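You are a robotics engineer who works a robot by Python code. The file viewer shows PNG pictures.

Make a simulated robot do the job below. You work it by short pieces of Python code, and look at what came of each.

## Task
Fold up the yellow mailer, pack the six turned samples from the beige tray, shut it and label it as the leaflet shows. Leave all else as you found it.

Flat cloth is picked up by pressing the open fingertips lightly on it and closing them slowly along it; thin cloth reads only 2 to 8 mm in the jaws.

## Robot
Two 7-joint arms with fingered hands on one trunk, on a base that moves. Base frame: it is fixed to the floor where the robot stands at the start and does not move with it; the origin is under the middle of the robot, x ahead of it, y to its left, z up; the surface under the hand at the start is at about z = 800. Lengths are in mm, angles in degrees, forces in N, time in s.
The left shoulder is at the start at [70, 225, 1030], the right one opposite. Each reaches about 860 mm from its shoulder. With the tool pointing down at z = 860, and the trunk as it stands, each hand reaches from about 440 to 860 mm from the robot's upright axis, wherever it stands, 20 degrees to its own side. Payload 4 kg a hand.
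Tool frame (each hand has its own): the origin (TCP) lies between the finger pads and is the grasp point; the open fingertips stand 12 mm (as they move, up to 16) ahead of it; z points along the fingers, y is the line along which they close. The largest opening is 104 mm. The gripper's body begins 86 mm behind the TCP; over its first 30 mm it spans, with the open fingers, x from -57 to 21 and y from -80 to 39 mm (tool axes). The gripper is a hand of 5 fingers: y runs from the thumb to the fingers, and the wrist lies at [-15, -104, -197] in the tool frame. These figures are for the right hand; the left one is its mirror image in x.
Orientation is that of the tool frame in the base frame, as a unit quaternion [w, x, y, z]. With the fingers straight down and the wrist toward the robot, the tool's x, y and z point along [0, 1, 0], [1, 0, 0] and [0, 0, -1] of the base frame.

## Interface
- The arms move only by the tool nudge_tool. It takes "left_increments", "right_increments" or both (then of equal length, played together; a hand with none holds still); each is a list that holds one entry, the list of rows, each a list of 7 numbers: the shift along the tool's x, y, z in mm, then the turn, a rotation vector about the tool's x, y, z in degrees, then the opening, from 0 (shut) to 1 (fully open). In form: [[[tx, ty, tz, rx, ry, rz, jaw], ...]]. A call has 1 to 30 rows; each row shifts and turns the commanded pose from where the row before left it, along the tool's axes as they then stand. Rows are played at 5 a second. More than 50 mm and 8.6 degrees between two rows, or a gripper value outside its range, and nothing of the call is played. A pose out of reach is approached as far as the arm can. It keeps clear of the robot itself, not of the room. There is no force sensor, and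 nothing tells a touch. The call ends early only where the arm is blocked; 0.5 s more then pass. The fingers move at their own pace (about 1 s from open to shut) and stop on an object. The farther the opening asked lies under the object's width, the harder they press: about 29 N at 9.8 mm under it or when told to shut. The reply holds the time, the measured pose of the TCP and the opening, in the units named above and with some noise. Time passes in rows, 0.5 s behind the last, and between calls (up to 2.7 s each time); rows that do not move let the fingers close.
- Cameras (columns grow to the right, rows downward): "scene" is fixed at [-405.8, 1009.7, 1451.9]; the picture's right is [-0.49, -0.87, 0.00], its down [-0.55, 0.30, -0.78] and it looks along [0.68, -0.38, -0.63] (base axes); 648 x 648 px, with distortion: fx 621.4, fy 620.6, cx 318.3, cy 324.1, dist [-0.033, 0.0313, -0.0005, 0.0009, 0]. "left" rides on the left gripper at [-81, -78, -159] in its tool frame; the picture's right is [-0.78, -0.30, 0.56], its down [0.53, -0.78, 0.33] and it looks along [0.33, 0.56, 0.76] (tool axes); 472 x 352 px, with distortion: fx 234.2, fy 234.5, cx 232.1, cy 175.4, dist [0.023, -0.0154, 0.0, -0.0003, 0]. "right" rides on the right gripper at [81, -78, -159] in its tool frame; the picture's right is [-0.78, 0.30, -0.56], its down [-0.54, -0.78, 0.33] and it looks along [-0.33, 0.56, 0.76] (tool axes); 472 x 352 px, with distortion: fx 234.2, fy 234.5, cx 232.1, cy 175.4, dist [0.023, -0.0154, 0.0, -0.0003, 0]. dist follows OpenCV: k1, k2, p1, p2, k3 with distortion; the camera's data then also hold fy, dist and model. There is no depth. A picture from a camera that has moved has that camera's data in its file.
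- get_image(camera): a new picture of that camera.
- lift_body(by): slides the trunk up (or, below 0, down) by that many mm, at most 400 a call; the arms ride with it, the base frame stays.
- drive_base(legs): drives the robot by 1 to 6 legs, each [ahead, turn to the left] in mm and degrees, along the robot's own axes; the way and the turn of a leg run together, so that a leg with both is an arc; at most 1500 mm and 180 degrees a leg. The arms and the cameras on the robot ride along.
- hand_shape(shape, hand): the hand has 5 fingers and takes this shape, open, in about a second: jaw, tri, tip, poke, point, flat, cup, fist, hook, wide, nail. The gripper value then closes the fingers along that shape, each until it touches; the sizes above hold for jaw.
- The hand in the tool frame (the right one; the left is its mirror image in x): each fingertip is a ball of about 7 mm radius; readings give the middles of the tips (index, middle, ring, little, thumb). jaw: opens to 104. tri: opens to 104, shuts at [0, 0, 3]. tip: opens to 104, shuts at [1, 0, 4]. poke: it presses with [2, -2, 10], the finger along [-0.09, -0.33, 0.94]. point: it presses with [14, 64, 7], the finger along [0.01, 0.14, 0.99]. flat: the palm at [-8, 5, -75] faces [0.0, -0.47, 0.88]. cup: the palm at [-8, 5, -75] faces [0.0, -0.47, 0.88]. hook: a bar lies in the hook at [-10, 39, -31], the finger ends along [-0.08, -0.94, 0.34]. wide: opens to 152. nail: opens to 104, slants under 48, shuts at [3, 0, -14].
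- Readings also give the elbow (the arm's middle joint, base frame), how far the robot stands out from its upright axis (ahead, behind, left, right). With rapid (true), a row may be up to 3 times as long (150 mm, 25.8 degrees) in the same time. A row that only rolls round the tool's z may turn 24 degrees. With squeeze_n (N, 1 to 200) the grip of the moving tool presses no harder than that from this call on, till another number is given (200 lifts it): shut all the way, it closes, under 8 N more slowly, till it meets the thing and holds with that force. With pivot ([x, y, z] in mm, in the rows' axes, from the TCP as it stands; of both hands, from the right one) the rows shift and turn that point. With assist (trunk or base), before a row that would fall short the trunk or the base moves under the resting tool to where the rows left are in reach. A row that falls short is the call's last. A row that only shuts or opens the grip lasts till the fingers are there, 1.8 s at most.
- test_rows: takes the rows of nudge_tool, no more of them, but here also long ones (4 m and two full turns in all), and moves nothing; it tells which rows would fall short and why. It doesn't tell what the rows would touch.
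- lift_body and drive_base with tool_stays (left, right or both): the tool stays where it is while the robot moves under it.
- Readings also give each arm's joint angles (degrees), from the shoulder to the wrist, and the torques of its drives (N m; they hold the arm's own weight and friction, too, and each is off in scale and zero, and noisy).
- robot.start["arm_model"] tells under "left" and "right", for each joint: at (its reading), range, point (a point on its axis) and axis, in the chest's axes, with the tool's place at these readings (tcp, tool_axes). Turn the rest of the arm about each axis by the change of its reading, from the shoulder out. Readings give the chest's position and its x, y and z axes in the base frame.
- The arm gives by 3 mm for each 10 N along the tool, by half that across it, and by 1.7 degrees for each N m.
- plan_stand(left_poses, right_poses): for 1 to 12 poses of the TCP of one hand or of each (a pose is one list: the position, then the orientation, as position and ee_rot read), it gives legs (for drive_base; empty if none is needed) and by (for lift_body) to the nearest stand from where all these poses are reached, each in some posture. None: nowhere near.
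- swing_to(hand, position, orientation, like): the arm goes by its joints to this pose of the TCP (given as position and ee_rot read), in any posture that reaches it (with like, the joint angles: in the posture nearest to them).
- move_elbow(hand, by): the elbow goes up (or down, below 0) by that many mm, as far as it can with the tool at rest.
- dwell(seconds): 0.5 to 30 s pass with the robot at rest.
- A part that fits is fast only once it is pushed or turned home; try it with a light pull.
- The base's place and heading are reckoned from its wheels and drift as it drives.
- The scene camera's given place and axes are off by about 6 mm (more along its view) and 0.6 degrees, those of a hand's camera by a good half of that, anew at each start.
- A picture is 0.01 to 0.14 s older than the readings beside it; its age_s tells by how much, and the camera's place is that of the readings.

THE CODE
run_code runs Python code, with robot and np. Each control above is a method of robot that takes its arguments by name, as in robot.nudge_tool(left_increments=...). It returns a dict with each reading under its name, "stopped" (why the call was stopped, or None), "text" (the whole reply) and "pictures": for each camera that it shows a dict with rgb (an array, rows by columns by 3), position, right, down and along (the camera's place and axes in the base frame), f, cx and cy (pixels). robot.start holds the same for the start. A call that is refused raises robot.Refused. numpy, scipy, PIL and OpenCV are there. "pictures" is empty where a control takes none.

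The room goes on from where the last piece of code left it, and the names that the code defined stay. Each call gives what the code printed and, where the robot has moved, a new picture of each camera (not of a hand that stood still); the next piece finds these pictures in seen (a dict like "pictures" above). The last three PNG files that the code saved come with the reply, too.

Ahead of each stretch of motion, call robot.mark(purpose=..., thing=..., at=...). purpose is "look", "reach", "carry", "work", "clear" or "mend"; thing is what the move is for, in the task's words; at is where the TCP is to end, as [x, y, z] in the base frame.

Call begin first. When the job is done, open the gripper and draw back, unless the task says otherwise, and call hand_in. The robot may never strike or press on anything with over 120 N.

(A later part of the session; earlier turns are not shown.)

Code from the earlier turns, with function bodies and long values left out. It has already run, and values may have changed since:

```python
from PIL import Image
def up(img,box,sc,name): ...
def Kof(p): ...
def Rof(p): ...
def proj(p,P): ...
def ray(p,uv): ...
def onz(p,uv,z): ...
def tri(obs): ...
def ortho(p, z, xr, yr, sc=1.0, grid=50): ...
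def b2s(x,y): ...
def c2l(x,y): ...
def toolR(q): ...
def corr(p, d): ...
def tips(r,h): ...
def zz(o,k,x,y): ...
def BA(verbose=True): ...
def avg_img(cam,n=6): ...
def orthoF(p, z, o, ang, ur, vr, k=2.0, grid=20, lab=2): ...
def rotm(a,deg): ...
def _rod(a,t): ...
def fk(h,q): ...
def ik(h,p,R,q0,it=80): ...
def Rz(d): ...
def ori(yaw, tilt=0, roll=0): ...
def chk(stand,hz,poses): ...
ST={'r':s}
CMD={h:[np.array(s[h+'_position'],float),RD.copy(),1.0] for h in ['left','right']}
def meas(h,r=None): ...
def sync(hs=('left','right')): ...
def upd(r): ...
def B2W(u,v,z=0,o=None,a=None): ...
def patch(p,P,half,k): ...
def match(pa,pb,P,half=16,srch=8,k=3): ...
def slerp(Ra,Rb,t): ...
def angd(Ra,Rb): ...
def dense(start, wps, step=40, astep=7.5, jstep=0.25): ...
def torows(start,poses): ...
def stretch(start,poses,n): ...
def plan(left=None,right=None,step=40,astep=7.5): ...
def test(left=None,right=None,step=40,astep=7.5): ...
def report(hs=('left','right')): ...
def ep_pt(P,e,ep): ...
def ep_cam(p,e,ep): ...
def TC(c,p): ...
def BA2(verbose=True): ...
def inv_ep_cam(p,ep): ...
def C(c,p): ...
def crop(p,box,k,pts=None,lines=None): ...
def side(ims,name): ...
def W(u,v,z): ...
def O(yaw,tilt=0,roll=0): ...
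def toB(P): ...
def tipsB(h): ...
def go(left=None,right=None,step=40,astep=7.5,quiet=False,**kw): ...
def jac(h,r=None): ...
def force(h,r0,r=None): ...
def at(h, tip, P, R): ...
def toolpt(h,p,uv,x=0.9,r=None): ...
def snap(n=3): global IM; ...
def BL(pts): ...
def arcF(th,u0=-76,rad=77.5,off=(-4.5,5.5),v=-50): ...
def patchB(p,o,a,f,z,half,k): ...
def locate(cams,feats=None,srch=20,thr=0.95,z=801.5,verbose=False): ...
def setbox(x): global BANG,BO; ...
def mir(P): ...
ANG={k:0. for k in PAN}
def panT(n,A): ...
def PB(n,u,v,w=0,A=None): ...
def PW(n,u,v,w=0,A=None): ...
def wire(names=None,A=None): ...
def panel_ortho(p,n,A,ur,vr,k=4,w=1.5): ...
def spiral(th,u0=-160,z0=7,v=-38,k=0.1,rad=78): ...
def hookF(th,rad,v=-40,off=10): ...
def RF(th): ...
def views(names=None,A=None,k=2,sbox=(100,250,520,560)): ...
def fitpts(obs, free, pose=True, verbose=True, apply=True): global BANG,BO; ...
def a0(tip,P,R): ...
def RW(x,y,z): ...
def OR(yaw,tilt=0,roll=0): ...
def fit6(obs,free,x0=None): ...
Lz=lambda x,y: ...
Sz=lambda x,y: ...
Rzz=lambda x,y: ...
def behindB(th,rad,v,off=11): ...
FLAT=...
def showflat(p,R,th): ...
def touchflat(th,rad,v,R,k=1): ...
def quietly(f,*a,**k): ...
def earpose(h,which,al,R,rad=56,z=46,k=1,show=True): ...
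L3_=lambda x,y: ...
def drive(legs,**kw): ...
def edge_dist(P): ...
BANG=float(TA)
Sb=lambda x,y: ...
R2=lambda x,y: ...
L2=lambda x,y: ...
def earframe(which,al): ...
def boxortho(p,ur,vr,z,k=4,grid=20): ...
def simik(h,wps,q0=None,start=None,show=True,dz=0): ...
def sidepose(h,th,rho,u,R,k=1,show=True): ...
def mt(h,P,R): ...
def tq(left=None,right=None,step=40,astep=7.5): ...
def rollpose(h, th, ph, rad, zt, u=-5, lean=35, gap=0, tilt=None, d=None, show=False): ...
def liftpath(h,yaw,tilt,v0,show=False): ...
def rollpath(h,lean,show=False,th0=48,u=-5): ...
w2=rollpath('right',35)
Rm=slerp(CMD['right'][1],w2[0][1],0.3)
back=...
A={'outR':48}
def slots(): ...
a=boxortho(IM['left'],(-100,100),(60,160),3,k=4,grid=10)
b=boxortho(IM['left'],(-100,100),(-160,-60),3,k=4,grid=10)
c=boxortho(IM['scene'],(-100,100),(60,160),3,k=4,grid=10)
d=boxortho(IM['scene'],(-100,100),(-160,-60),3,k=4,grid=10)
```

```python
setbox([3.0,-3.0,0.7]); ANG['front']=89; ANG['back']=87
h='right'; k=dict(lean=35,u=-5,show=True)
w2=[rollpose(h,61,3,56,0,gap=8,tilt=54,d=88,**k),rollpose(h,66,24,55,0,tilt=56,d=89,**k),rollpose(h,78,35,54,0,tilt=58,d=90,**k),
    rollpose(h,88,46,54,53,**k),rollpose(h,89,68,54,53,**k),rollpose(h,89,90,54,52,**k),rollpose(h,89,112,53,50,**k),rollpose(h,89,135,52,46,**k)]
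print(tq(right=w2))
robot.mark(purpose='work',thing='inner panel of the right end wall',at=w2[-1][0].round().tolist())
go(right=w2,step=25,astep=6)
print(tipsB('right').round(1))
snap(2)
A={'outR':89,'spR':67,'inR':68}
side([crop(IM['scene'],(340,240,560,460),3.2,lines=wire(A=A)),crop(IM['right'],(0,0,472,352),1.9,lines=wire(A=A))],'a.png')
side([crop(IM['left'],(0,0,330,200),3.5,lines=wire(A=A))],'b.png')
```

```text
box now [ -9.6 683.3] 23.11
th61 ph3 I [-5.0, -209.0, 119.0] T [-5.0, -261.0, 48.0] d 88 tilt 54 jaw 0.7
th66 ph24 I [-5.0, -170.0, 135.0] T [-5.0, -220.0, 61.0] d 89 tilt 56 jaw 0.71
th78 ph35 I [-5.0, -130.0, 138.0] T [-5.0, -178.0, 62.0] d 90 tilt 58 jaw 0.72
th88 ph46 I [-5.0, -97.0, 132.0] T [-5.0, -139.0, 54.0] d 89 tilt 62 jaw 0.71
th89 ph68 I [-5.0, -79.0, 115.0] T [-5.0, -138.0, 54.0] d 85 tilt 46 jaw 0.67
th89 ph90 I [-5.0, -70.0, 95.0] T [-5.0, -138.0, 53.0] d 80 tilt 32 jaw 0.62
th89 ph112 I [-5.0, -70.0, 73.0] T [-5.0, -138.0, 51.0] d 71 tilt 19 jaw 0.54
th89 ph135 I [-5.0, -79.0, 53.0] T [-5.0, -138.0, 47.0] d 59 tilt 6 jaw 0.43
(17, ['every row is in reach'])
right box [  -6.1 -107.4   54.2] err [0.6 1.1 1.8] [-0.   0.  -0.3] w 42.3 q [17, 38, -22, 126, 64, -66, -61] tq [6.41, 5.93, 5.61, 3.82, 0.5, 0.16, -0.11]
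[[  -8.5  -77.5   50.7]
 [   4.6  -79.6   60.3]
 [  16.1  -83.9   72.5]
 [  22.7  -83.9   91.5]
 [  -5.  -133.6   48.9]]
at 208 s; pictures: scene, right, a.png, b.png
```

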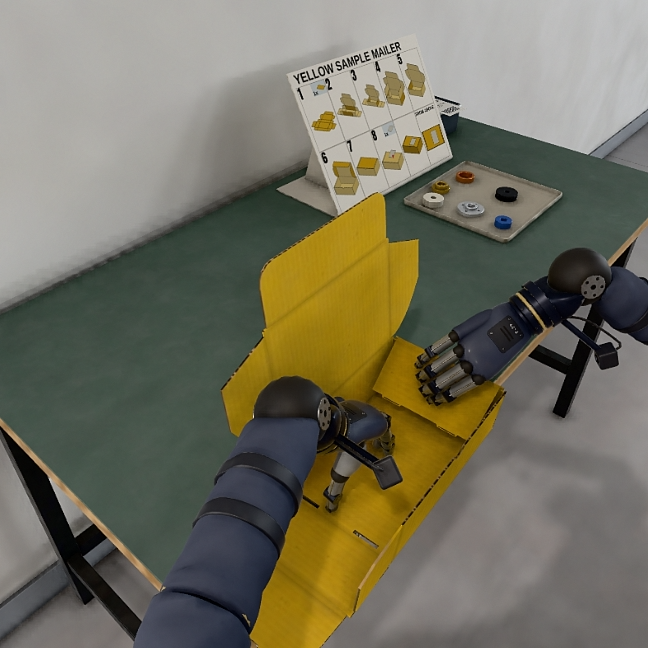

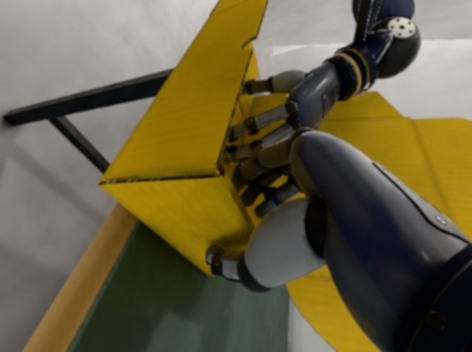

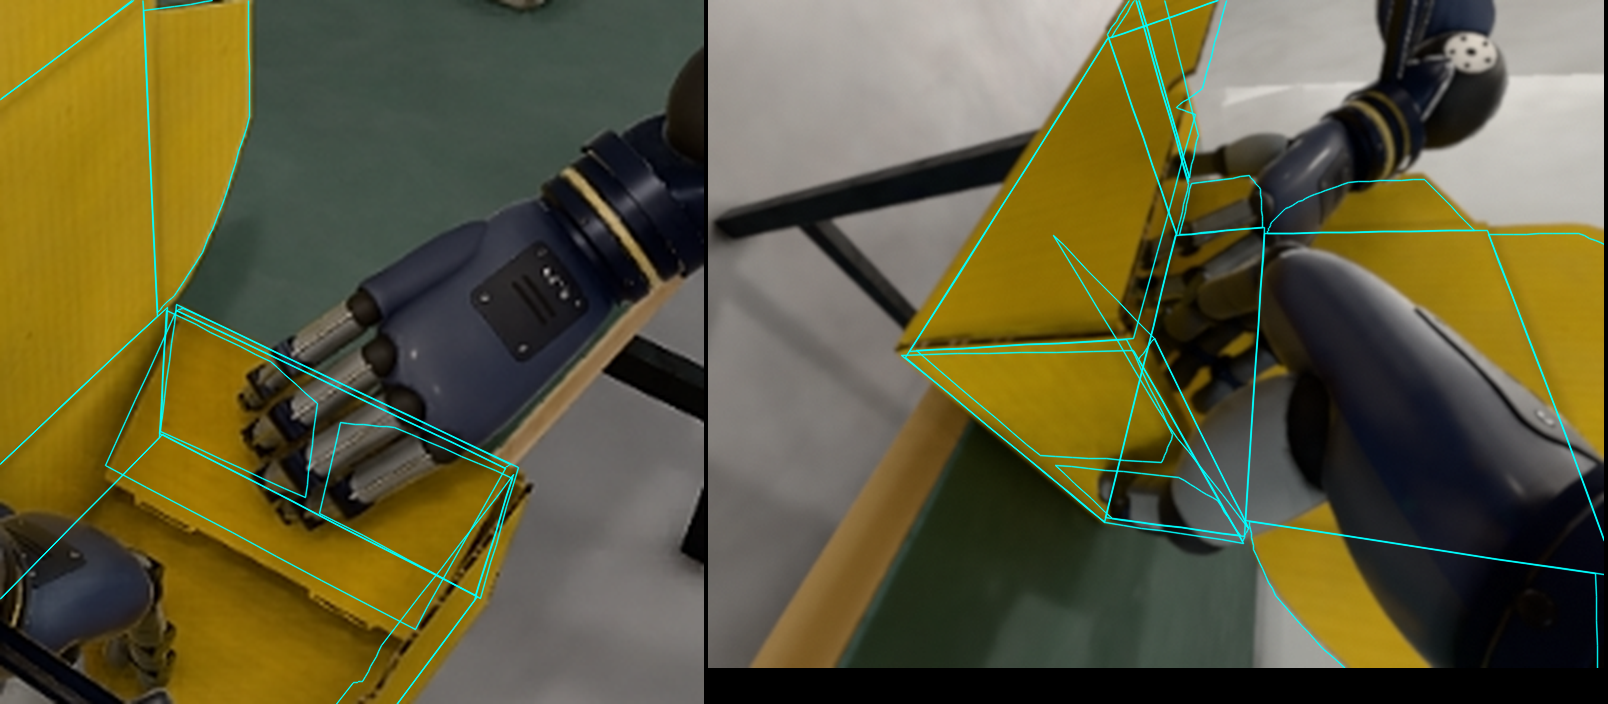

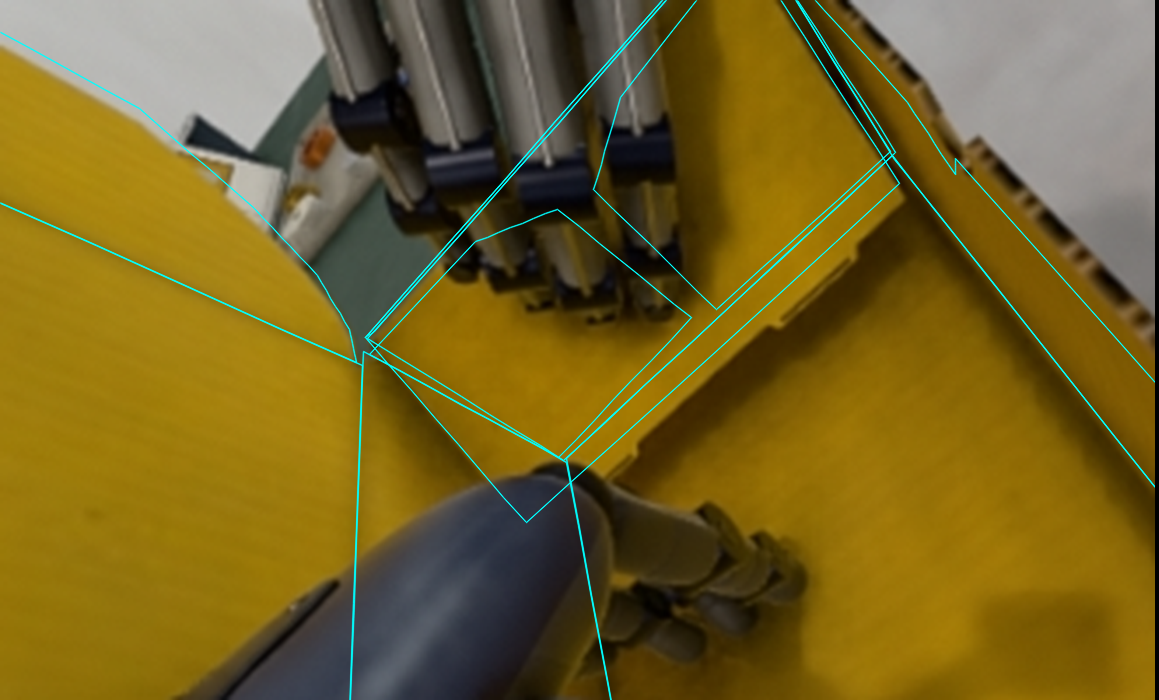

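```python
k=dict(lean=33,u=-5,show=True)
w3=[rollpose(h,88,155,50,40,**k),rollpose(h,88.5,170,49,34,**k),rollpose(h,89,180,49,30,**k)]
w3=[(p+Rz(BANG)@[0,-0.5,-1],R,j) for p,R,j in w3]
w3.append((None,None,0.03,3))
r0=ST['r']
robot.mark(purpose='work',thing='tabs of the right inner panel',at=w3[-2][0].round().tolist())
go(right=w3,step=6,astep=4,squeeze_n=25)
print(tipsB('right').round(1))
snap(3)
A={'outR':90,'spR':90,'inR':90}
side([crop(IM['scene'],(360,300,540,480),4),crop(IM['right'],(0,0,472,352),1.9)],'a.png')
side([crop(IM['left'],(60,0,300,170),5)],'b.png')
```

```text
th88 ph155 I [-5.0, -93.0, 41.0] T [-5.0, -138.0, 41.0] d 46 tilt 1 jaw 0.29
th88.5 ph170 I [-5.0, -104.0, 35.0] T [-5.0, -138.0, 35.0] d 34 tilt 0 jaw 0.18
th89 ph180 I [-5.0, -112.0, 31.0] T [-5.0, -138.0, 31.0] d 25 tilt 1 jaw 0.1
right box [  -6.6 -122.8   37. ] err [0.  2.5 4.4] [ 0.1 -0.5  0.2] w 26.6 q [18, 40, -25, 125, 63, -69, -62] tq [5.43, 9.41, 6.24, 0.42, -0.89, -1.39, -0.18]
[[  -8.8  -99.4   30.9]
 [   4.  -102.    40.7]
 [  17.3 -105.9   51.8]
 [  22.3 -105.3   70.5]
 [  -6.7 -134.6   35.7]]
at 217 s; pictures: scene, right, a.png, b.png
```

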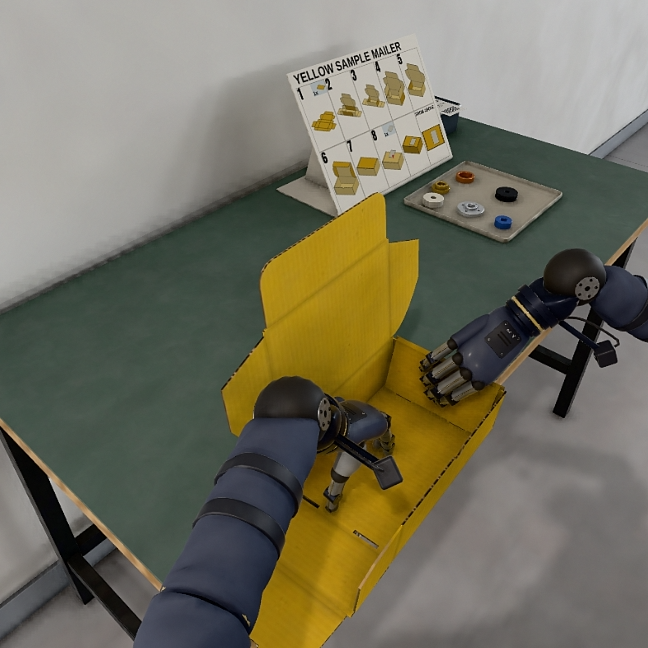

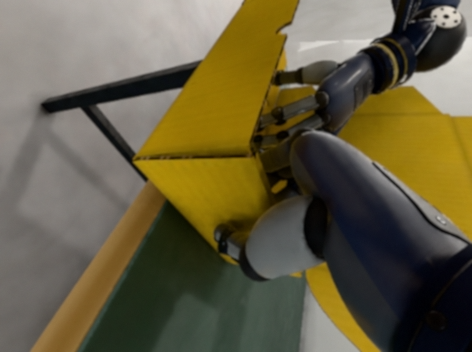

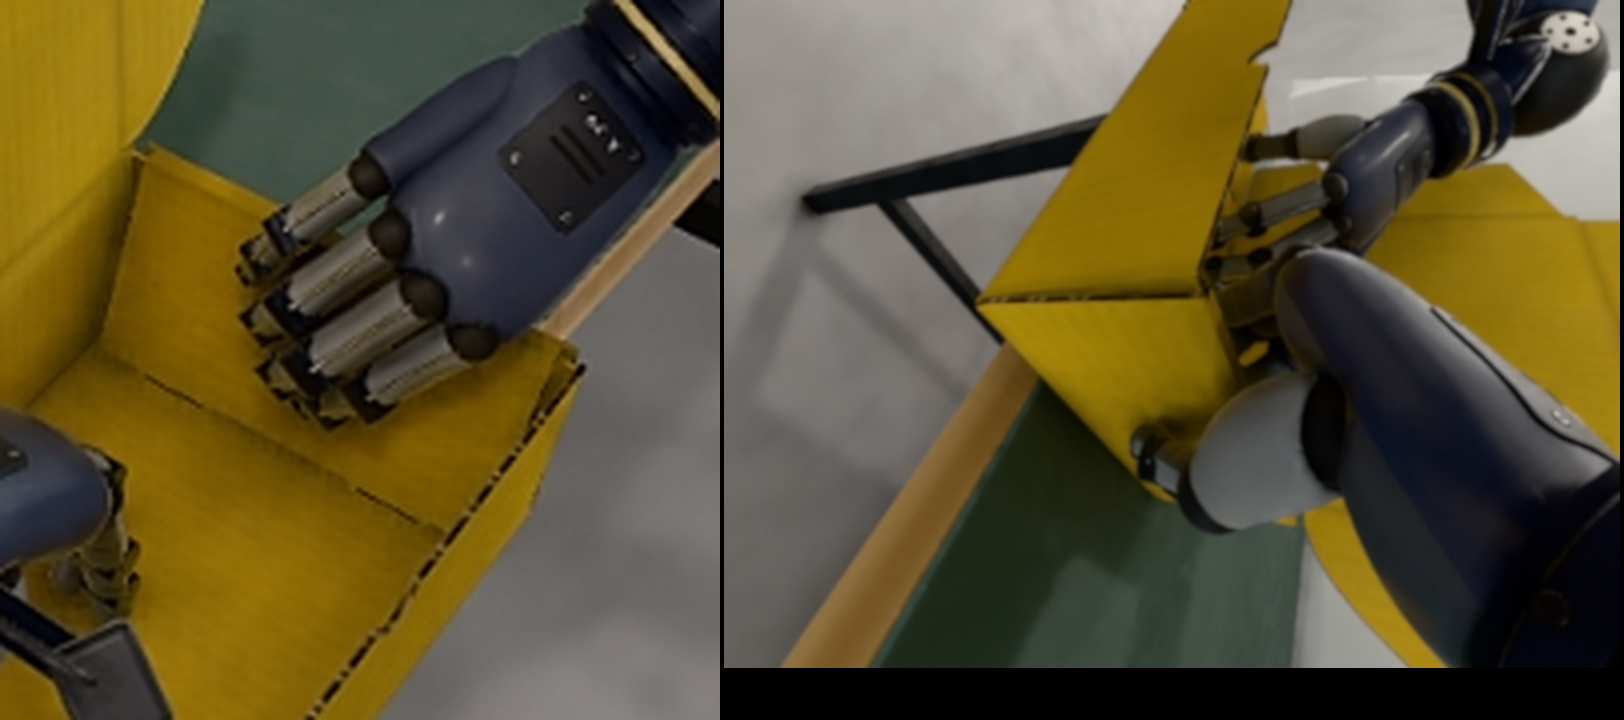

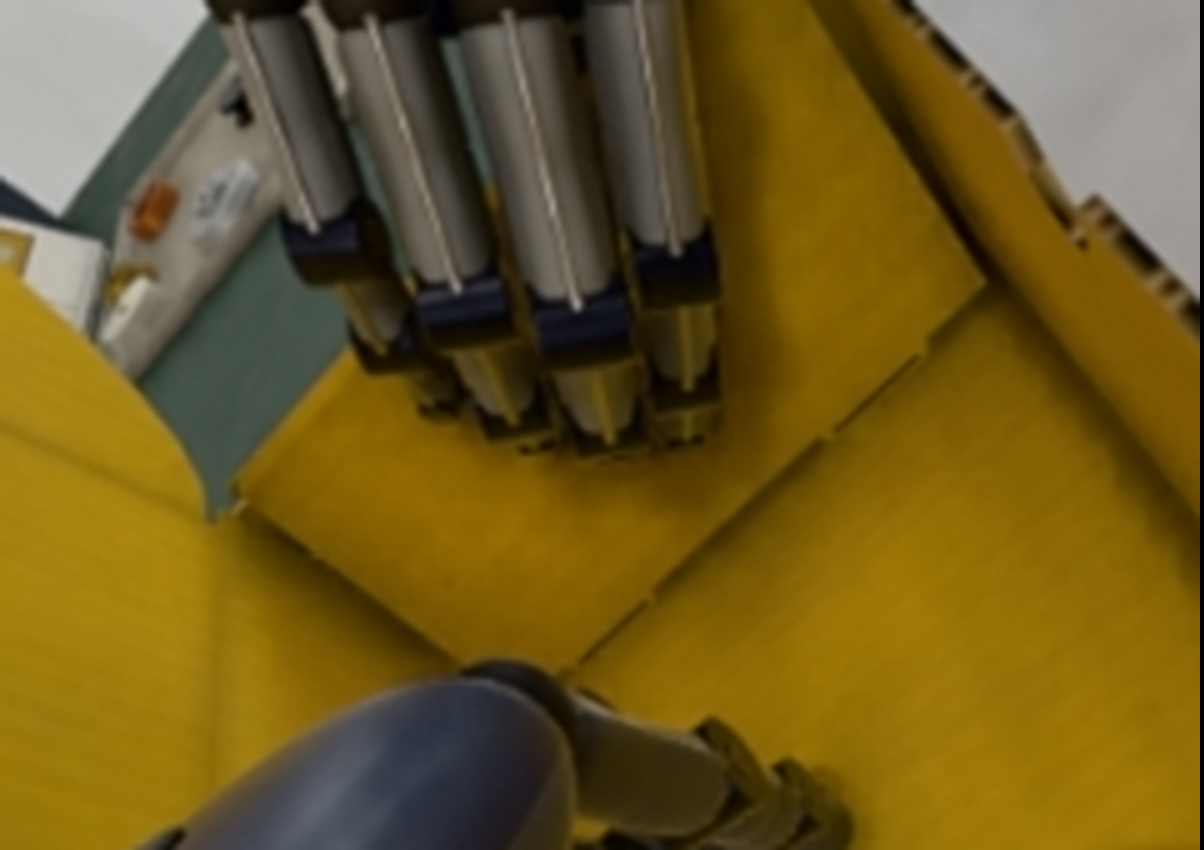

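```python
snap(6)
b=boxortho(IM['left'],(-100,100),(-160,-60),3,k=5,grid=10); d=boxortho(IM['scene'],(-100,100),(-160,-60),3,k=5,grid=10)
side([b,d],'a.png')
A={'outR':90,'spR':81,'inR':82}
side([crop(IM['right'],(110,110,300,290),5,lines=wire(['outR','spR','inR','front'],A=A)),crop(IM['scene'],(370,320,520,450),6,lines=wire(['outR','spR','inR'],A=A))],'b.png')
print(force('right',r0)); report()
```

```text
[ 0.2 -8.1 -4.8]
left box [12.7 57.7 13.2] err [ 3.  -2.2 12.2] [-1.2 -0.7 -0.1] w 91.0 q [66, 42, -80, 105, 88, -54, -29] tq [5.3, 3.03, -1.64, 0.24, -0.48, -2.54, 0.03]
right box [  -6.6 -122.8   37. ] err [0.  2.5 4.4] [ 0.1 -0.5  0.2] w 26.6 q [18, 40, -25, 125, 63, -69, -62] tq [5.43, 9.41, 6.24, 0.42, -0.89, -1.39, -0.18]
at 229 s; pictures: a.png, b.png
```

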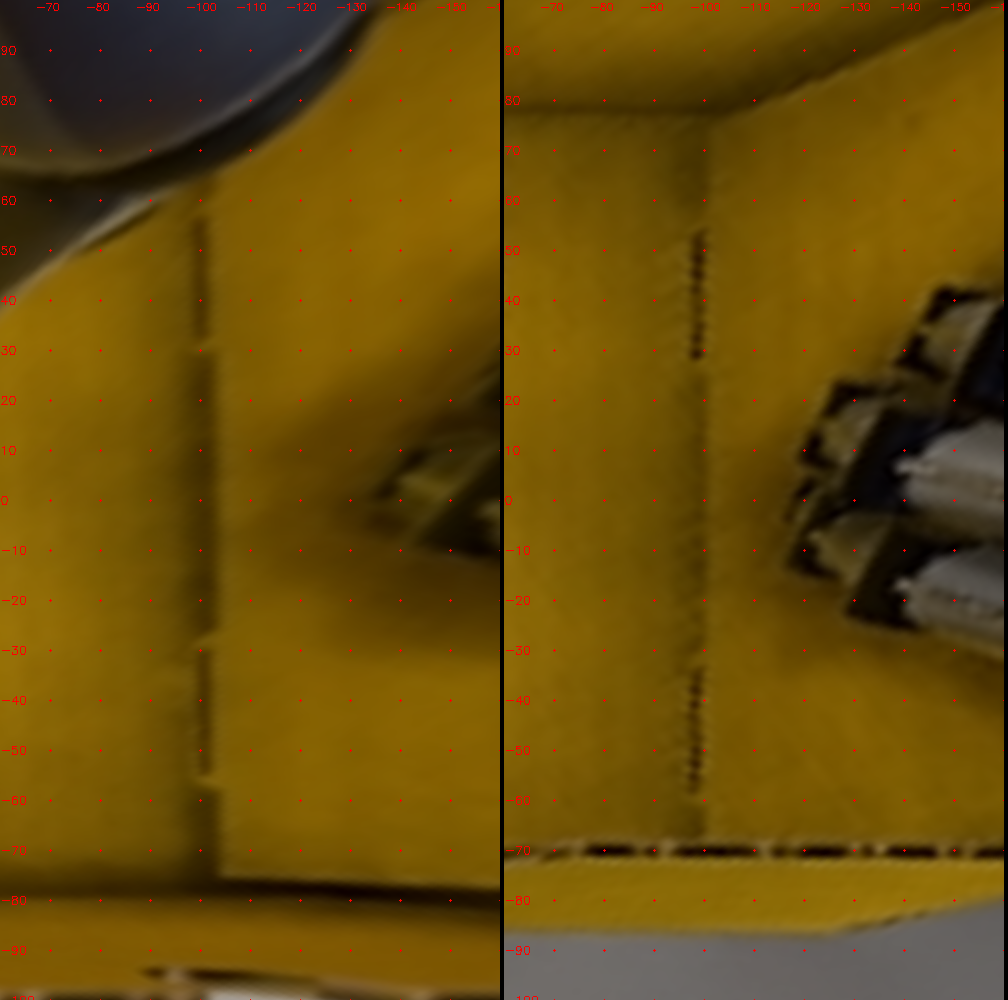

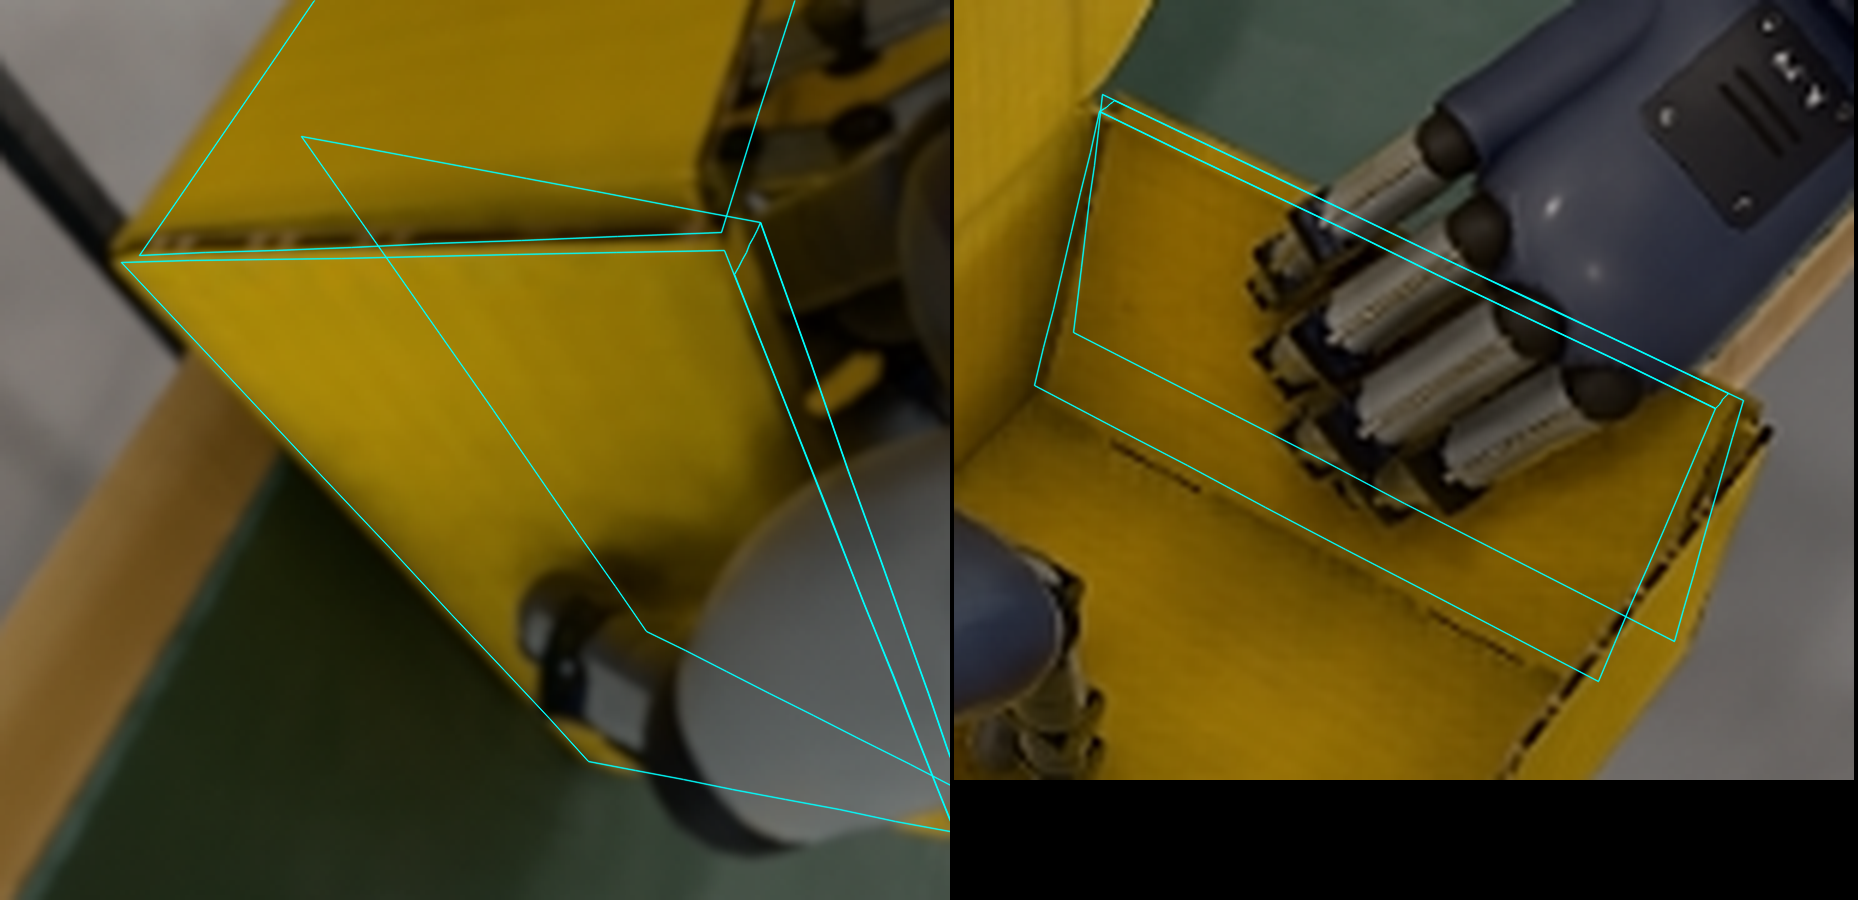

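```python
def pinR(h,lean,tilt):
    sv=-1 if h=='right' else 1
    y=np.array([0,-sv*np.cos(np.radians(tilt)),np.sin(np.radians(tilt))]); z0=np.array([0,-sv*np.sin(np.radians(tilt)),-np.cos(np.radians(tilt))])
    z=z0*np.cos(np.radians(lean))+np.array([1,0,0])*np.sin(np.radians(lean)); return Rz(BANG)@np.c_[np.cross(y,z),y,z]
w4=[(W(-6,-116,33),pinR(h,30,0),0.29,2),(W(-6,-114,20),pinR(h,10,0),0.31,4),(W(-6,-118,20),pinR(h,10,2),0.15,2),(W(-6,-121,21),pinR(h,10,4),0.0,2),(None,None,0.0,2)]
print(tq(right=w4))
robot.mark(purpose='work',thing='tabs of the right inner panel',at=w4[-2][0].round().tolist())
go(right=w4,squeeze_n=200)
print(tipsB('right').round(1),force('right',r0))
snap(3)
side([crop(IM['scene'],(360,300,540,480),4),crop(IM['right'],(0,0,472,352),1.9)],'a.png')
side([crop(IM['left'],(60,0,300,170),5)],'b.png')
```

```text
(12, ['every row is in reach'])
right box [  -5.1 -126.1   18.8] err [ 0.9 -5.1 -2.2] [-0.4  0.2  0.2] w 14.6 q [30, 35, -28, 108, 77, -84, -57] tq [12.16, -0.07, 6.21, 6.93, 2.02, 1.64, 0.0]
[[ -10.2 -114.8   16.5]
 [   6.6 -113.8   19.4]
 [  22.2 -113.4   25.9]
 [  35.7 -112.6   38.4]
 [  -5.  -133.4   18.1]] [1.5 8.2 8.7]
at 240 s; pictures: scene, right, a.png, b.png
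```

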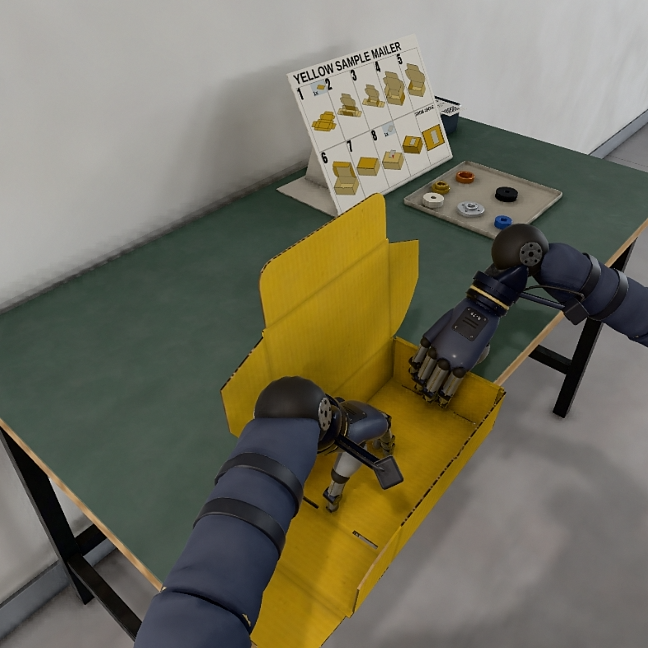

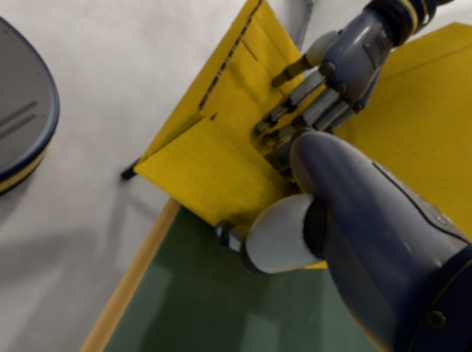

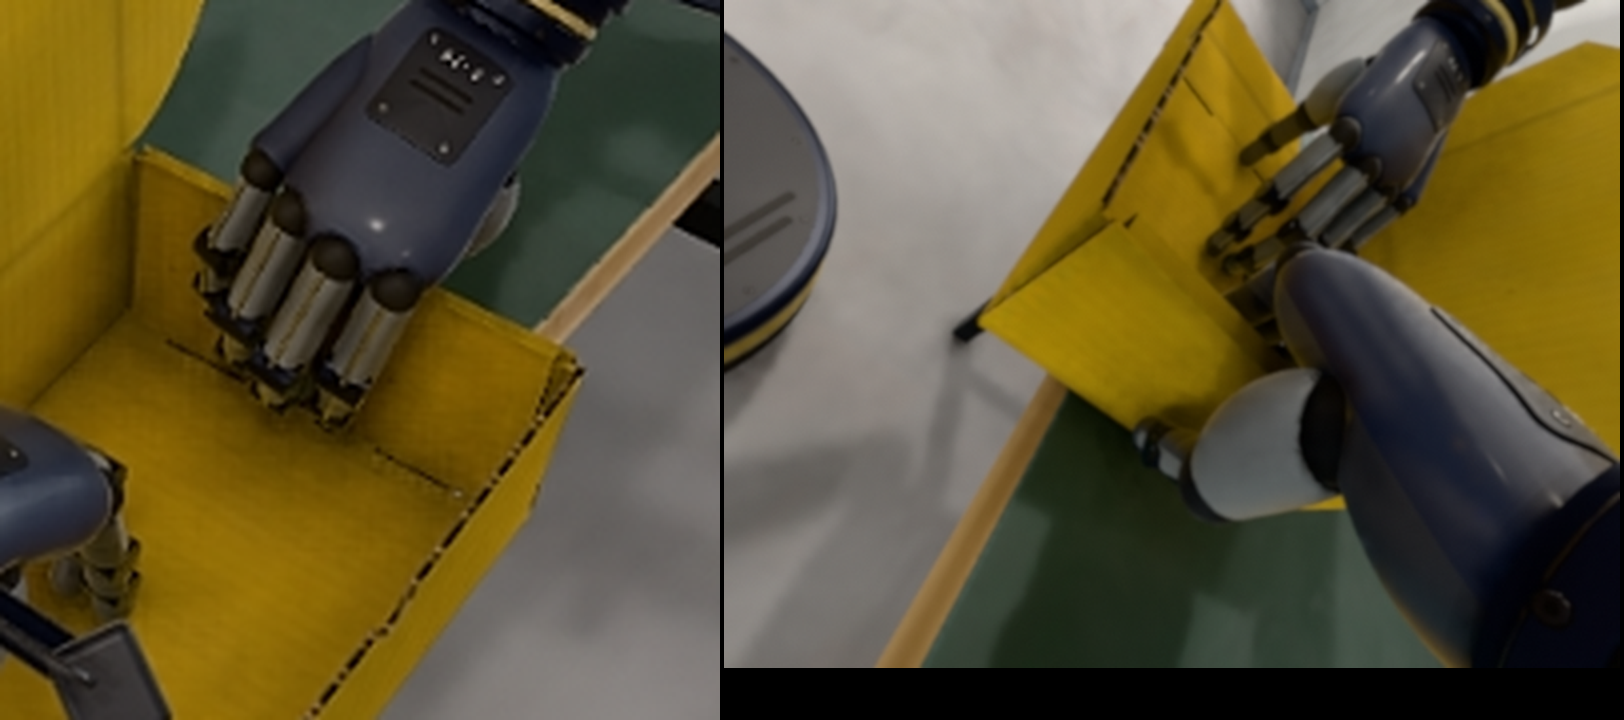

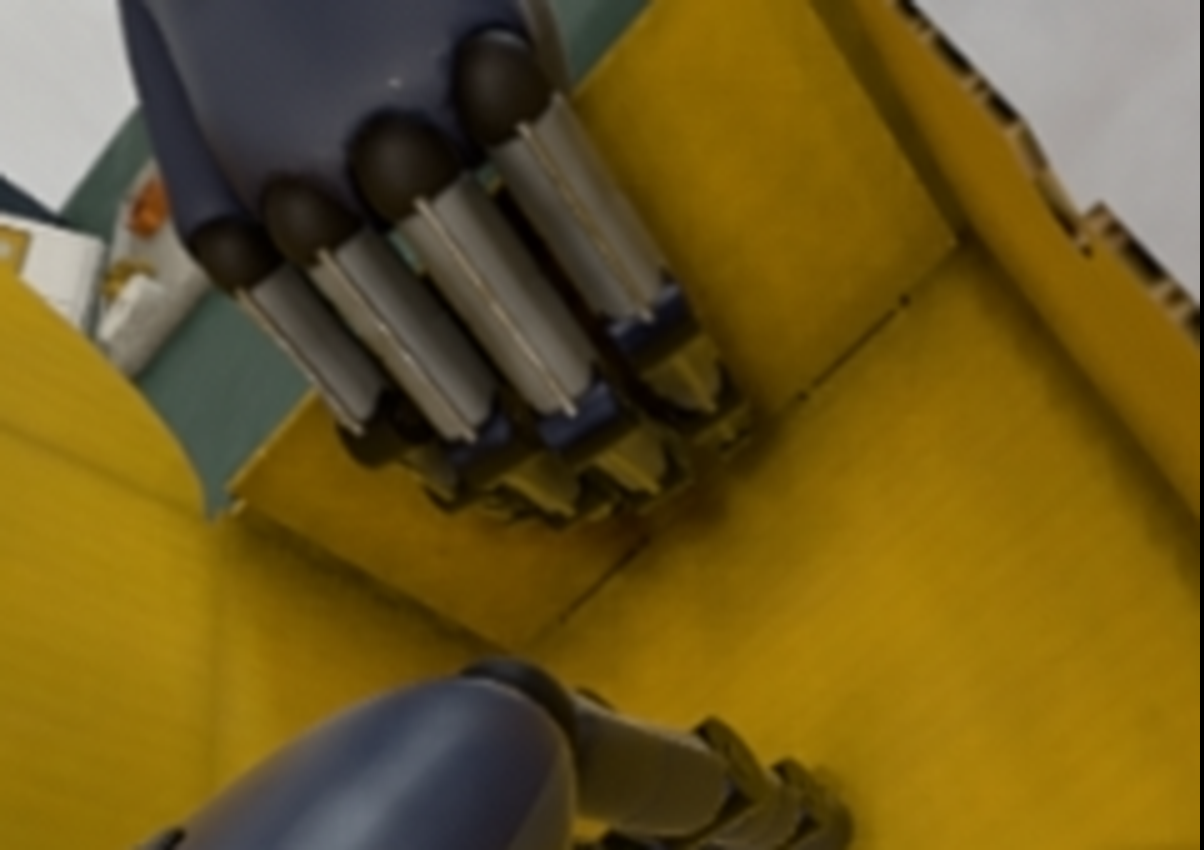

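```python
robot.mark(purpose='work',thing='tabs of the right inner panel',at=W(-6,-124,16).round().tolist())
go(right=[(W(-6,-124.5,16),pinR('right',10,0),0.0,2)])
robot.mark(purpose='clear',thing='right end wall of the mailer',at=W(-6,-122,24).round().tolist())
go(right=[(W(-6,-124,17),None,0.3,2),(W(-6,-122,30),None,0.45,2)])
print(tipsB('right').round(1))
snap(4)
side([crop(IM['scene'],(360,300,540,480),4),crop(IM['right'],(0,0,472,352),1.9)],'a.png')
side([crop(IM['left'],(60,0,300,170),5)],'b.png')
```

```text
right box [  -5.2 -125.9   18.9] err [ 0.8 -1.4  2.9] [-0.3 -0.2  0. ] w 12.1 q [31, 35, -30, 109, 74, -86, -55] tq [9.75, 3.6, 5.0, 3.89, 0.7, 0.37, -0.03]
right box [  -5.3 -121.1   32.4] err [0.7 0.9 2.4] [-0.3 -0.  -0.1] w 44.7 q [33, 34, -30, 110, 74, -87, -53] tq [11.49, 3.6, 7.02, 4.01, 0.63, 0.51, -0.21]
[[ -10.2  -90.8   26.9]
 [   6.   -90.6   29.9]
 [  22.2  -90.2   36.9]
 [  34.6  -89.7   51.6]
 [  -5.1 -152.5   29. ]]
at 251 s; pictures: scene, right, a.png, b.png
```

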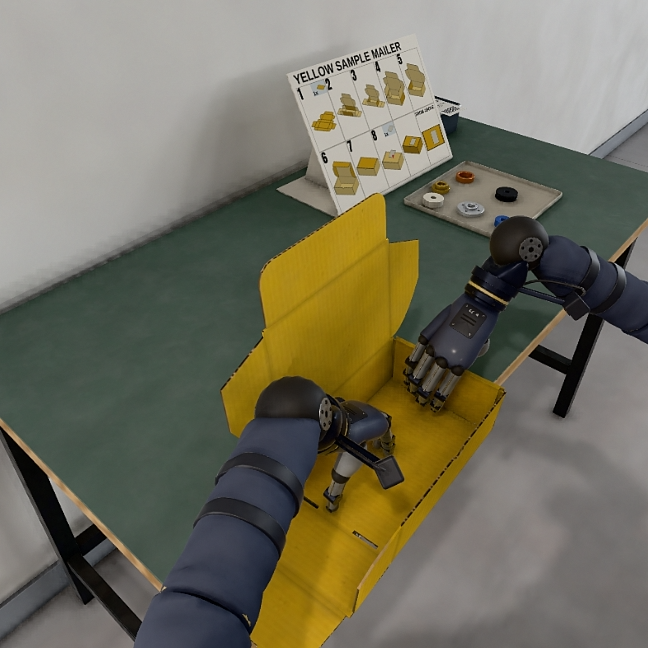

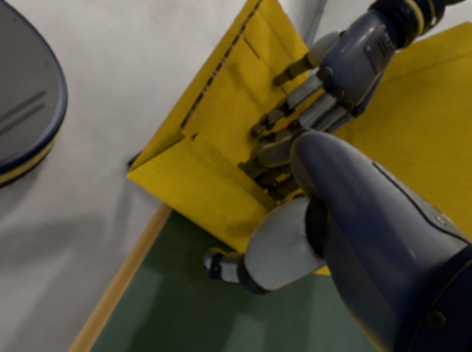

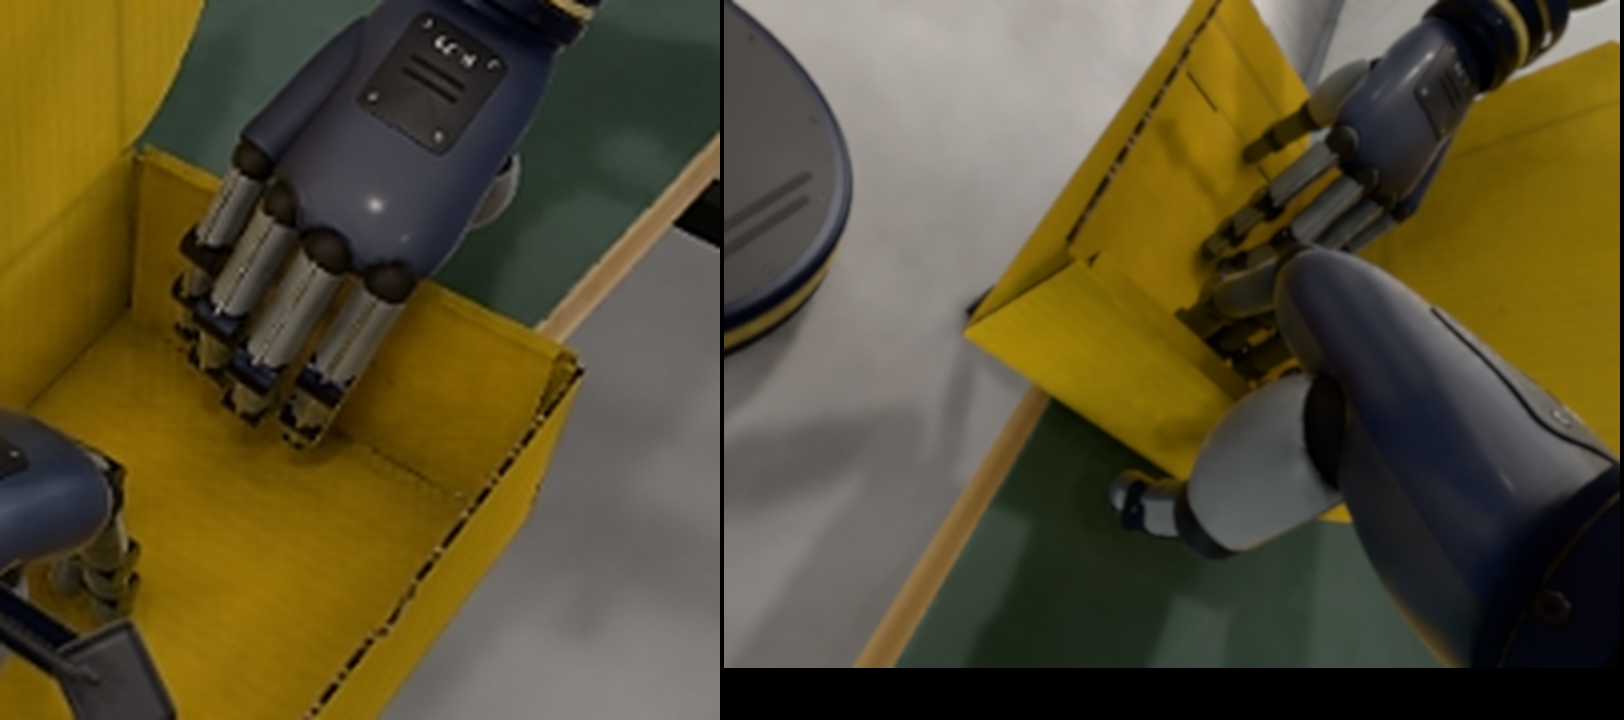

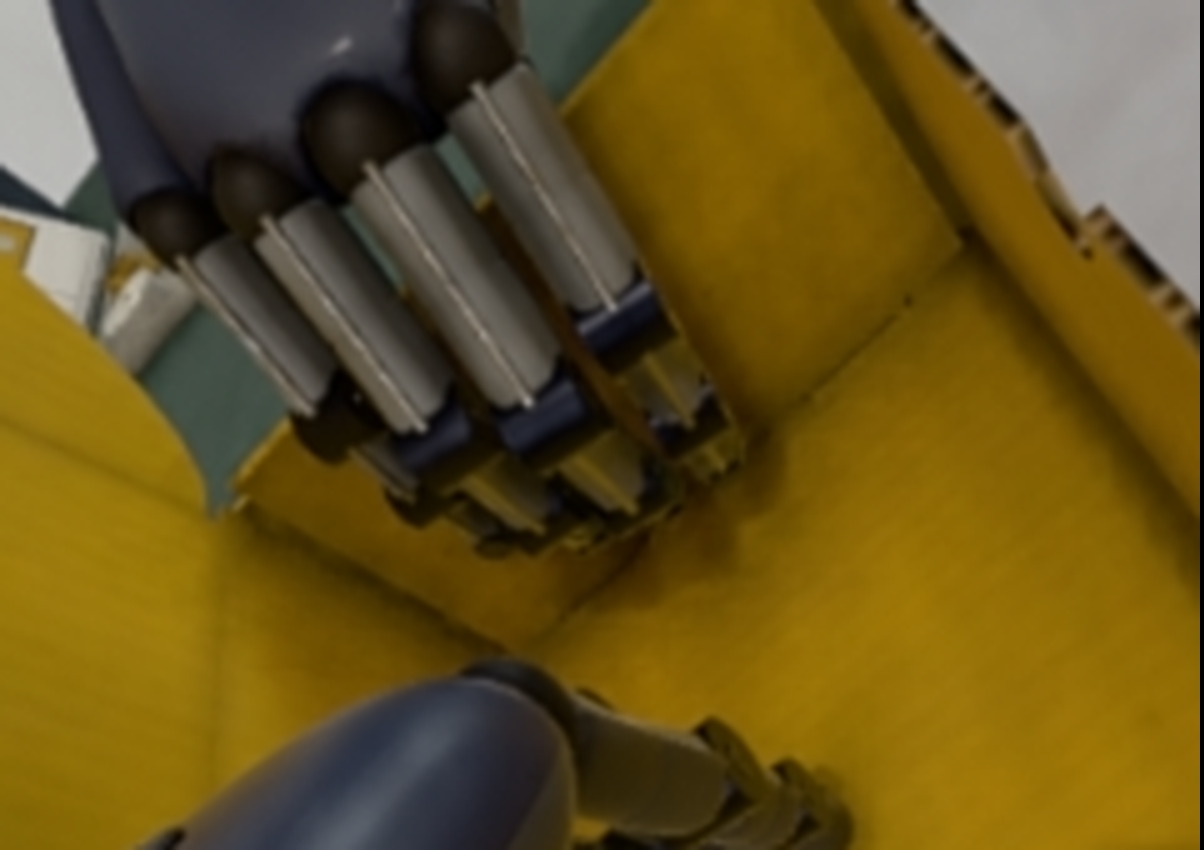

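```python
ANG.update(outR=90,spR=90,inR=90,front=86,back=85,feR=90,beR=90)
def simik(h,wps,q0=None,start=None,show=True,dz=0,leg=(0,0),stand=None):
    r=ST['r']; Rc=np.array(r['chest axes']).T; pc=np.array(r['chest position'])+[0,0,dz]
    hd=r['robot x, y, heading'][2]
    pc=pc+Rz(hd+leg[1]/2)@[leg[0],0,0]; Rc=Rz(leg[1])@Rc
    if stand is not None: pc=np.array([stand[0],stand[1],pc[2]]); Rc=Rz(stand[2])
    q=np.array(q0 if q0 is not None else r[h+'_joint angles'],float)
    cur=start or CMD[h]; out=[]
    for w in wps:
        for p,R,j in dense(cur,[w],40,12): q,e=ik(h,Rc.T@(p-pc),Rc.T@R,q,it=40)
        cur=[p,R,j]; P=fk(h,q)[2]@Rc.T+pc; out.append((e,np.linalg.norm(P[5]-P[1])))
        if show: print('tcp',toB(p).round().tolist(),'e',round(e,1),'q',q.round().astype(int).tolist(),'elb',toB(P[3]).round().tolist(),'wr',toB(P[5]).round().tolist(),'sw',round(np.linalg.norm(P[5]-P[1])))
    return np.array(out)
h='left'
def backear(h,sv,show=False):
    return [(earpose(h,(1,sv),al,O(-sv*y,t),k=0,rad=60,z=50,show=show),O(-sv*y,t),None) for al,y,t in [(-14,95,-10),(0,93,-10),(20,84,-12),(40,72,-14),(60,61,-15),(80,51,-15),(100,43,-15),(118,37,-15),(133,34,-15)]]
def frontear(h,sv,show=False):
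    return [(earpose(h,(-1,sv),al,O(-sv*y,t),k=k,rad=rad,z=45 if k else 52,show=show),O(-sv*y,t),None) for al,y,t,rad,k in [(-12,50,-40,60,1),(10,48,-38,60,1),(35,46,-35,60,1),(60,45,-33,48,0),(85,43,-33,48,0),(105,40,-33,48,0),(121,38,-33,50,0),(138,38,-33,52,0)]]
be=backear('left',1,True); fe=frontear('left',1,True)
la,lb=liftpath('left',45,12,200)
for leg,dz in [((0,0),0),((-70,0),0),((-60,6),0)]:
    print(leg,dz)
    for nm,w in (('be',be),('fe',fe),('lift',la+lb)):
        o=simik('left',w,show=False,leg=leg,dz=dz); print(nm,o[:,0].round().tolist(),o[:,1].round().tolist())
```

```text
-14 by i r 60.0 i(109,181,50) m(130,171,44) l(178,200,63) t(77,220,81) then(106,288,135) lMCP(176,259,116) wrist(150,343,257) cam(53,332,216)
0 by i r 60.0 i(94,185,50) m(117,175,44) l(163,206,63) t(61,223,81) then(88,292,135) lMCP(159,266,116) wrist(130,348,257) cam(33,334,216)
20 by i r 60.0 i(73,185,50) m(97,179,44) l(137,216,64) t(35,216,82) then(51,286,139) lMCP(125,272,119) wrist(84,344,263) cam(-10,317,221)
40 by i r 60.0 i(54,177,50) m(78,176,43) l(110,220,64) t(10,199,84) then(12,268,143) lMCP(86,271,122) wrist(33,328,268) cam(-53,283,225)
60 by i r 60.0 i(38,163,50) m(61,167,43) l(85,216,65) t(-9,176,84) then(-20,243,144) lMCP(53,261,123) wrist(-9,304,271) cam(-86,244,228)
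80 by i r 60.0 i(28,145,50) m(50,153,43) l(65,205,65) t(-21,149,84) then(-44,214,144) lMCP(25,243,123) wrist(-43,275,271) cam(-108,203,228)
100 by i r 60.0 i(24,124,50) m(45,135,43) l(53,189,65) t(-24,121,84) then(-56,182,144) lMCP(8,221,123) wrist(-64,243,271) cam(-118,163,228)
118 by i r 60.0 i(28,105,50) m(47,118,43) l(49,173,65) t(-20,98,84) then(-58,155,144) lMCP(1,200,123) wrist(-73,215,271) cam(-118,129,228)
133 by m r 36.0 i(33,93,50) m(52,107,43) l(51,162,65) t(-15,83,84) then(-55,138,144) lMCP(2,186,123) wrist(-73,197,271) cam(-114,109,228)
-12 by r r 78.0 i(-140,167,54) m(-120,178,45) l(-98,222,78) t(-177,157,100) then(-180,197,181) lMCP(-119,236,154) wrist(-144,214,316) cam(-220,156,271)
10 by r r 83.0 i(-108,175,54) m(-88,187,45) l(-69,232,77) t(-146,165,99) then(-153,207,179) lMCP(-92,248,152) wrist(-120,229,315) cam(-193,167,269)
35 by m r 60.0 i(-75,168,54) m(-55,180,45) l(-39,226,76) t(-114,158,98) then(-125,203,176) lMCP(-65,244,150) wrist(-98,231,312) cam(-168,164,266)
60 by i r 48.0 i(-45,157,52) m(-25,169,43) l(-10,217,73) t(-85,148,95) then(-99,194,172) lMCP(-39,236,146) wrist(-76,226,307) cam(-143,158,261)
85 by i r 48.0 i(-35,139,52) m(-16,151,43) l(-2,200,73) t(-75,128,95) then(-90,174,172) lMCP(-32,218,146) wrist(-68,207,307) cam(-133,136,261)
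105 by i r 48.0 i(-33,122,52) m(-15,136,43) l(-4,184,73) t(-72,109,95) then(-90,154,172) lMCP(-34,201,146) wrist(-70,188,307) cam(-131,114,261)
121 by i r 50.0 i(-34,107,52) m(-16,122,43) l(-7,171,73) t(-73,93,95) then(-92,138,172) lMCP(-38,186,146) wrist(-73,172,307) cam(-131,96,261)
138 by i r 52.0 i(-40,93,52) m(-22,107,43) l(-13,156,73) t(-79,78,95) then(-98,123,172) lMCP(-44,172,146) wrist(-79,158,307) cam(-137,81,261)
(0, 0) 0
be [0.0, 0.0, 0.0, 0.0, 0.0, 0.0, 0.0, 0.0, 0.0] [526.0, 507.0, 460.0, 407.0, 362.0, 327.0, 307.0, 302.0, 305.0]
fe [16.0, 0.0, 0.0, 0.0, 0.0, 0.0, 0.0, 0.0] [242.0, 249.0, 270.0, 293.0, 304.0, 306.0, 308.0, 307.0]
lift [46.0, 60.0, 0.0, 0.0, 0.0, 0.0, 7.0, 0.0, 0.0, 0.0] [242.0, 242.0, 254.0, 265.0, 265.0, 247.0, 242.0, 242.0, 248.0, 255.0]
(-70, 0) 0
be [0.0, 0.0, 0.0, 0.0, 0.0, 0.0, 0.0, 0.0, 0.0] [593.0, 575.0, 528.0, 475.0, 430.0, 395.0, 376.0, 371.0, 374.0]
fe [0.0, 0.0, 0.0, 0.0, 0.0, 0.0, 0.0, 0.0] [298.0, 319.0, 340.0, 363.0, 374.0, 376.0, 376.0, 375.0]
lift [0.0, 0.0, 0.0, 0.0, 0.0, 0.0, 0.0, 0.0, 0.0, 0.0] [273.0, 251.0, 285.0, 304.0, 303.0, 288.0, 285.0, 294.0, 304.0, 312.0]
(-60, 6) 0
be [0.0, 0.0, 0.0, 0.0, 0.0, 0.0, 0.0, 0.0, 0.0] [606.0, 587.0, 540.0, 488.0, 443.0, 409.0, 390.0, 385.0, 388.0]
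fe [0.0, 0.0, 0.0, 0.0, 0.0, 0.0, 0.0, 0.0] [312.0, 333.0, 354.0, 377.0, 387.0, 390.0, 390.0, 389.0]
lift [0.0, 0.0, 0.0, 0.0, 0.0, 0.0, 0.0, 0.0, 0.0, 0.0] [284.0, 259.0, 291.0, 312.0, 311.0, 296.0, 294.0, 304.0, 314.0, 324.0]
at 251 s; pictures: none, as the robot has not moved
```

```python
Rl=O(-95,-10)
pre=mt('left',(128,245,70),Rl); hd=ST['r']['robot x, y, heading'][2]
pre0=pre+Rz(hd)@[70,0,0]
wl=[(W(12,57,40),None,None,2),(W(12,75,112),None,None,3),(W(25,290,118),O(-92,-5),None,5),(pre0,Rl,None,5)]
wr=[(W(-5,-122,62),None,0.5,2),(W(-2,-120,103),pinR('right',4,0),0.5,3),(W(8,-44,100),O(90),0.7,5),(W(12,-42,30),O(90),0.95,5)]
print(toB(pre0),tq(left=wl,right=wr,step=48))
robot.mark(purpose='reach',thing='left back corner flap of the mailer',at=pre.round().tolist())
go(left=wl,right=wr,step=48)
r=drive([[-70,0]],tool_stays='right')
r=upd(robot.hand_shape(shape='flat',hand='left')); CMD['left'][2]=1.0
print(tipsB('left').round(),tipsB('right').round())
snap(4)
side([crop(IM['scene'],(150,150,600,648),1.9,lines=wire())],'a.png')
side([crop(IM['left'],(0,0,472,352),1.8,lines=wire()),crop(IM['right'],(0,0,472,352),1.8,lines=wire()+slots())],'b.png')
```

```text
[196.43882547 343.48748541  71.44518096] (15, ['every row is in reach'])
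left box [198.5 342.3  72.8] err [ 2.1 -1.2  1.4] [-0.1  0.5 -0. ] w 97.0 q [80, 41, -74, 46, 105, -90, -85] tq [17.99, 2.47, 6.06, 2.06, 0.67, 0.1, 0.09]
right box [ 14.1 -42.8  29.9] err [ 2.1 -0.8 -0.1] [-0.1 -0.1 -0. ] w 97.8 q [42, 22, -39, 98, 73, -91, -44] tq [13.44, 1.34, 7.1, 4.06, 0.77, 0.47, -0.24]
[-511.3, 527.4, 17.0] [-514.1, 528.4, 1120.0]
left box [129.2 349.   72.1] err [0. 0. 0.] [0. 0. 0.] w 97.0 q [80, 42, -74, 47, 105, -89, -85] tq [17.76, 1.66, 6.52, 1.25, 0.72, -0.08, 0.04]
right box [ 14.5 -43.1  29.4] err [0. 0. 0.] [0. 0. 0.] w 97.6 q [50, 16, -39, 80, 74, -91, -54] tq [15.88, 0.9, 6.76, 5.24, 0.77, 0.4, -0.18]
[[110. 256.  77.]
 [131. 245.  70.]
 [153. 249.  77.]
 [177. 269.  90.]
 [ 77. 296. 108.]] [[   8.    9.   25.]
 [  25.   13.   25.]
 [  42.   13.   30.]
 [  58.   12.   47.]
 [  14. -100.   27.]]
at 260 s; pictures: scene, right, left, a.png, b.png
```

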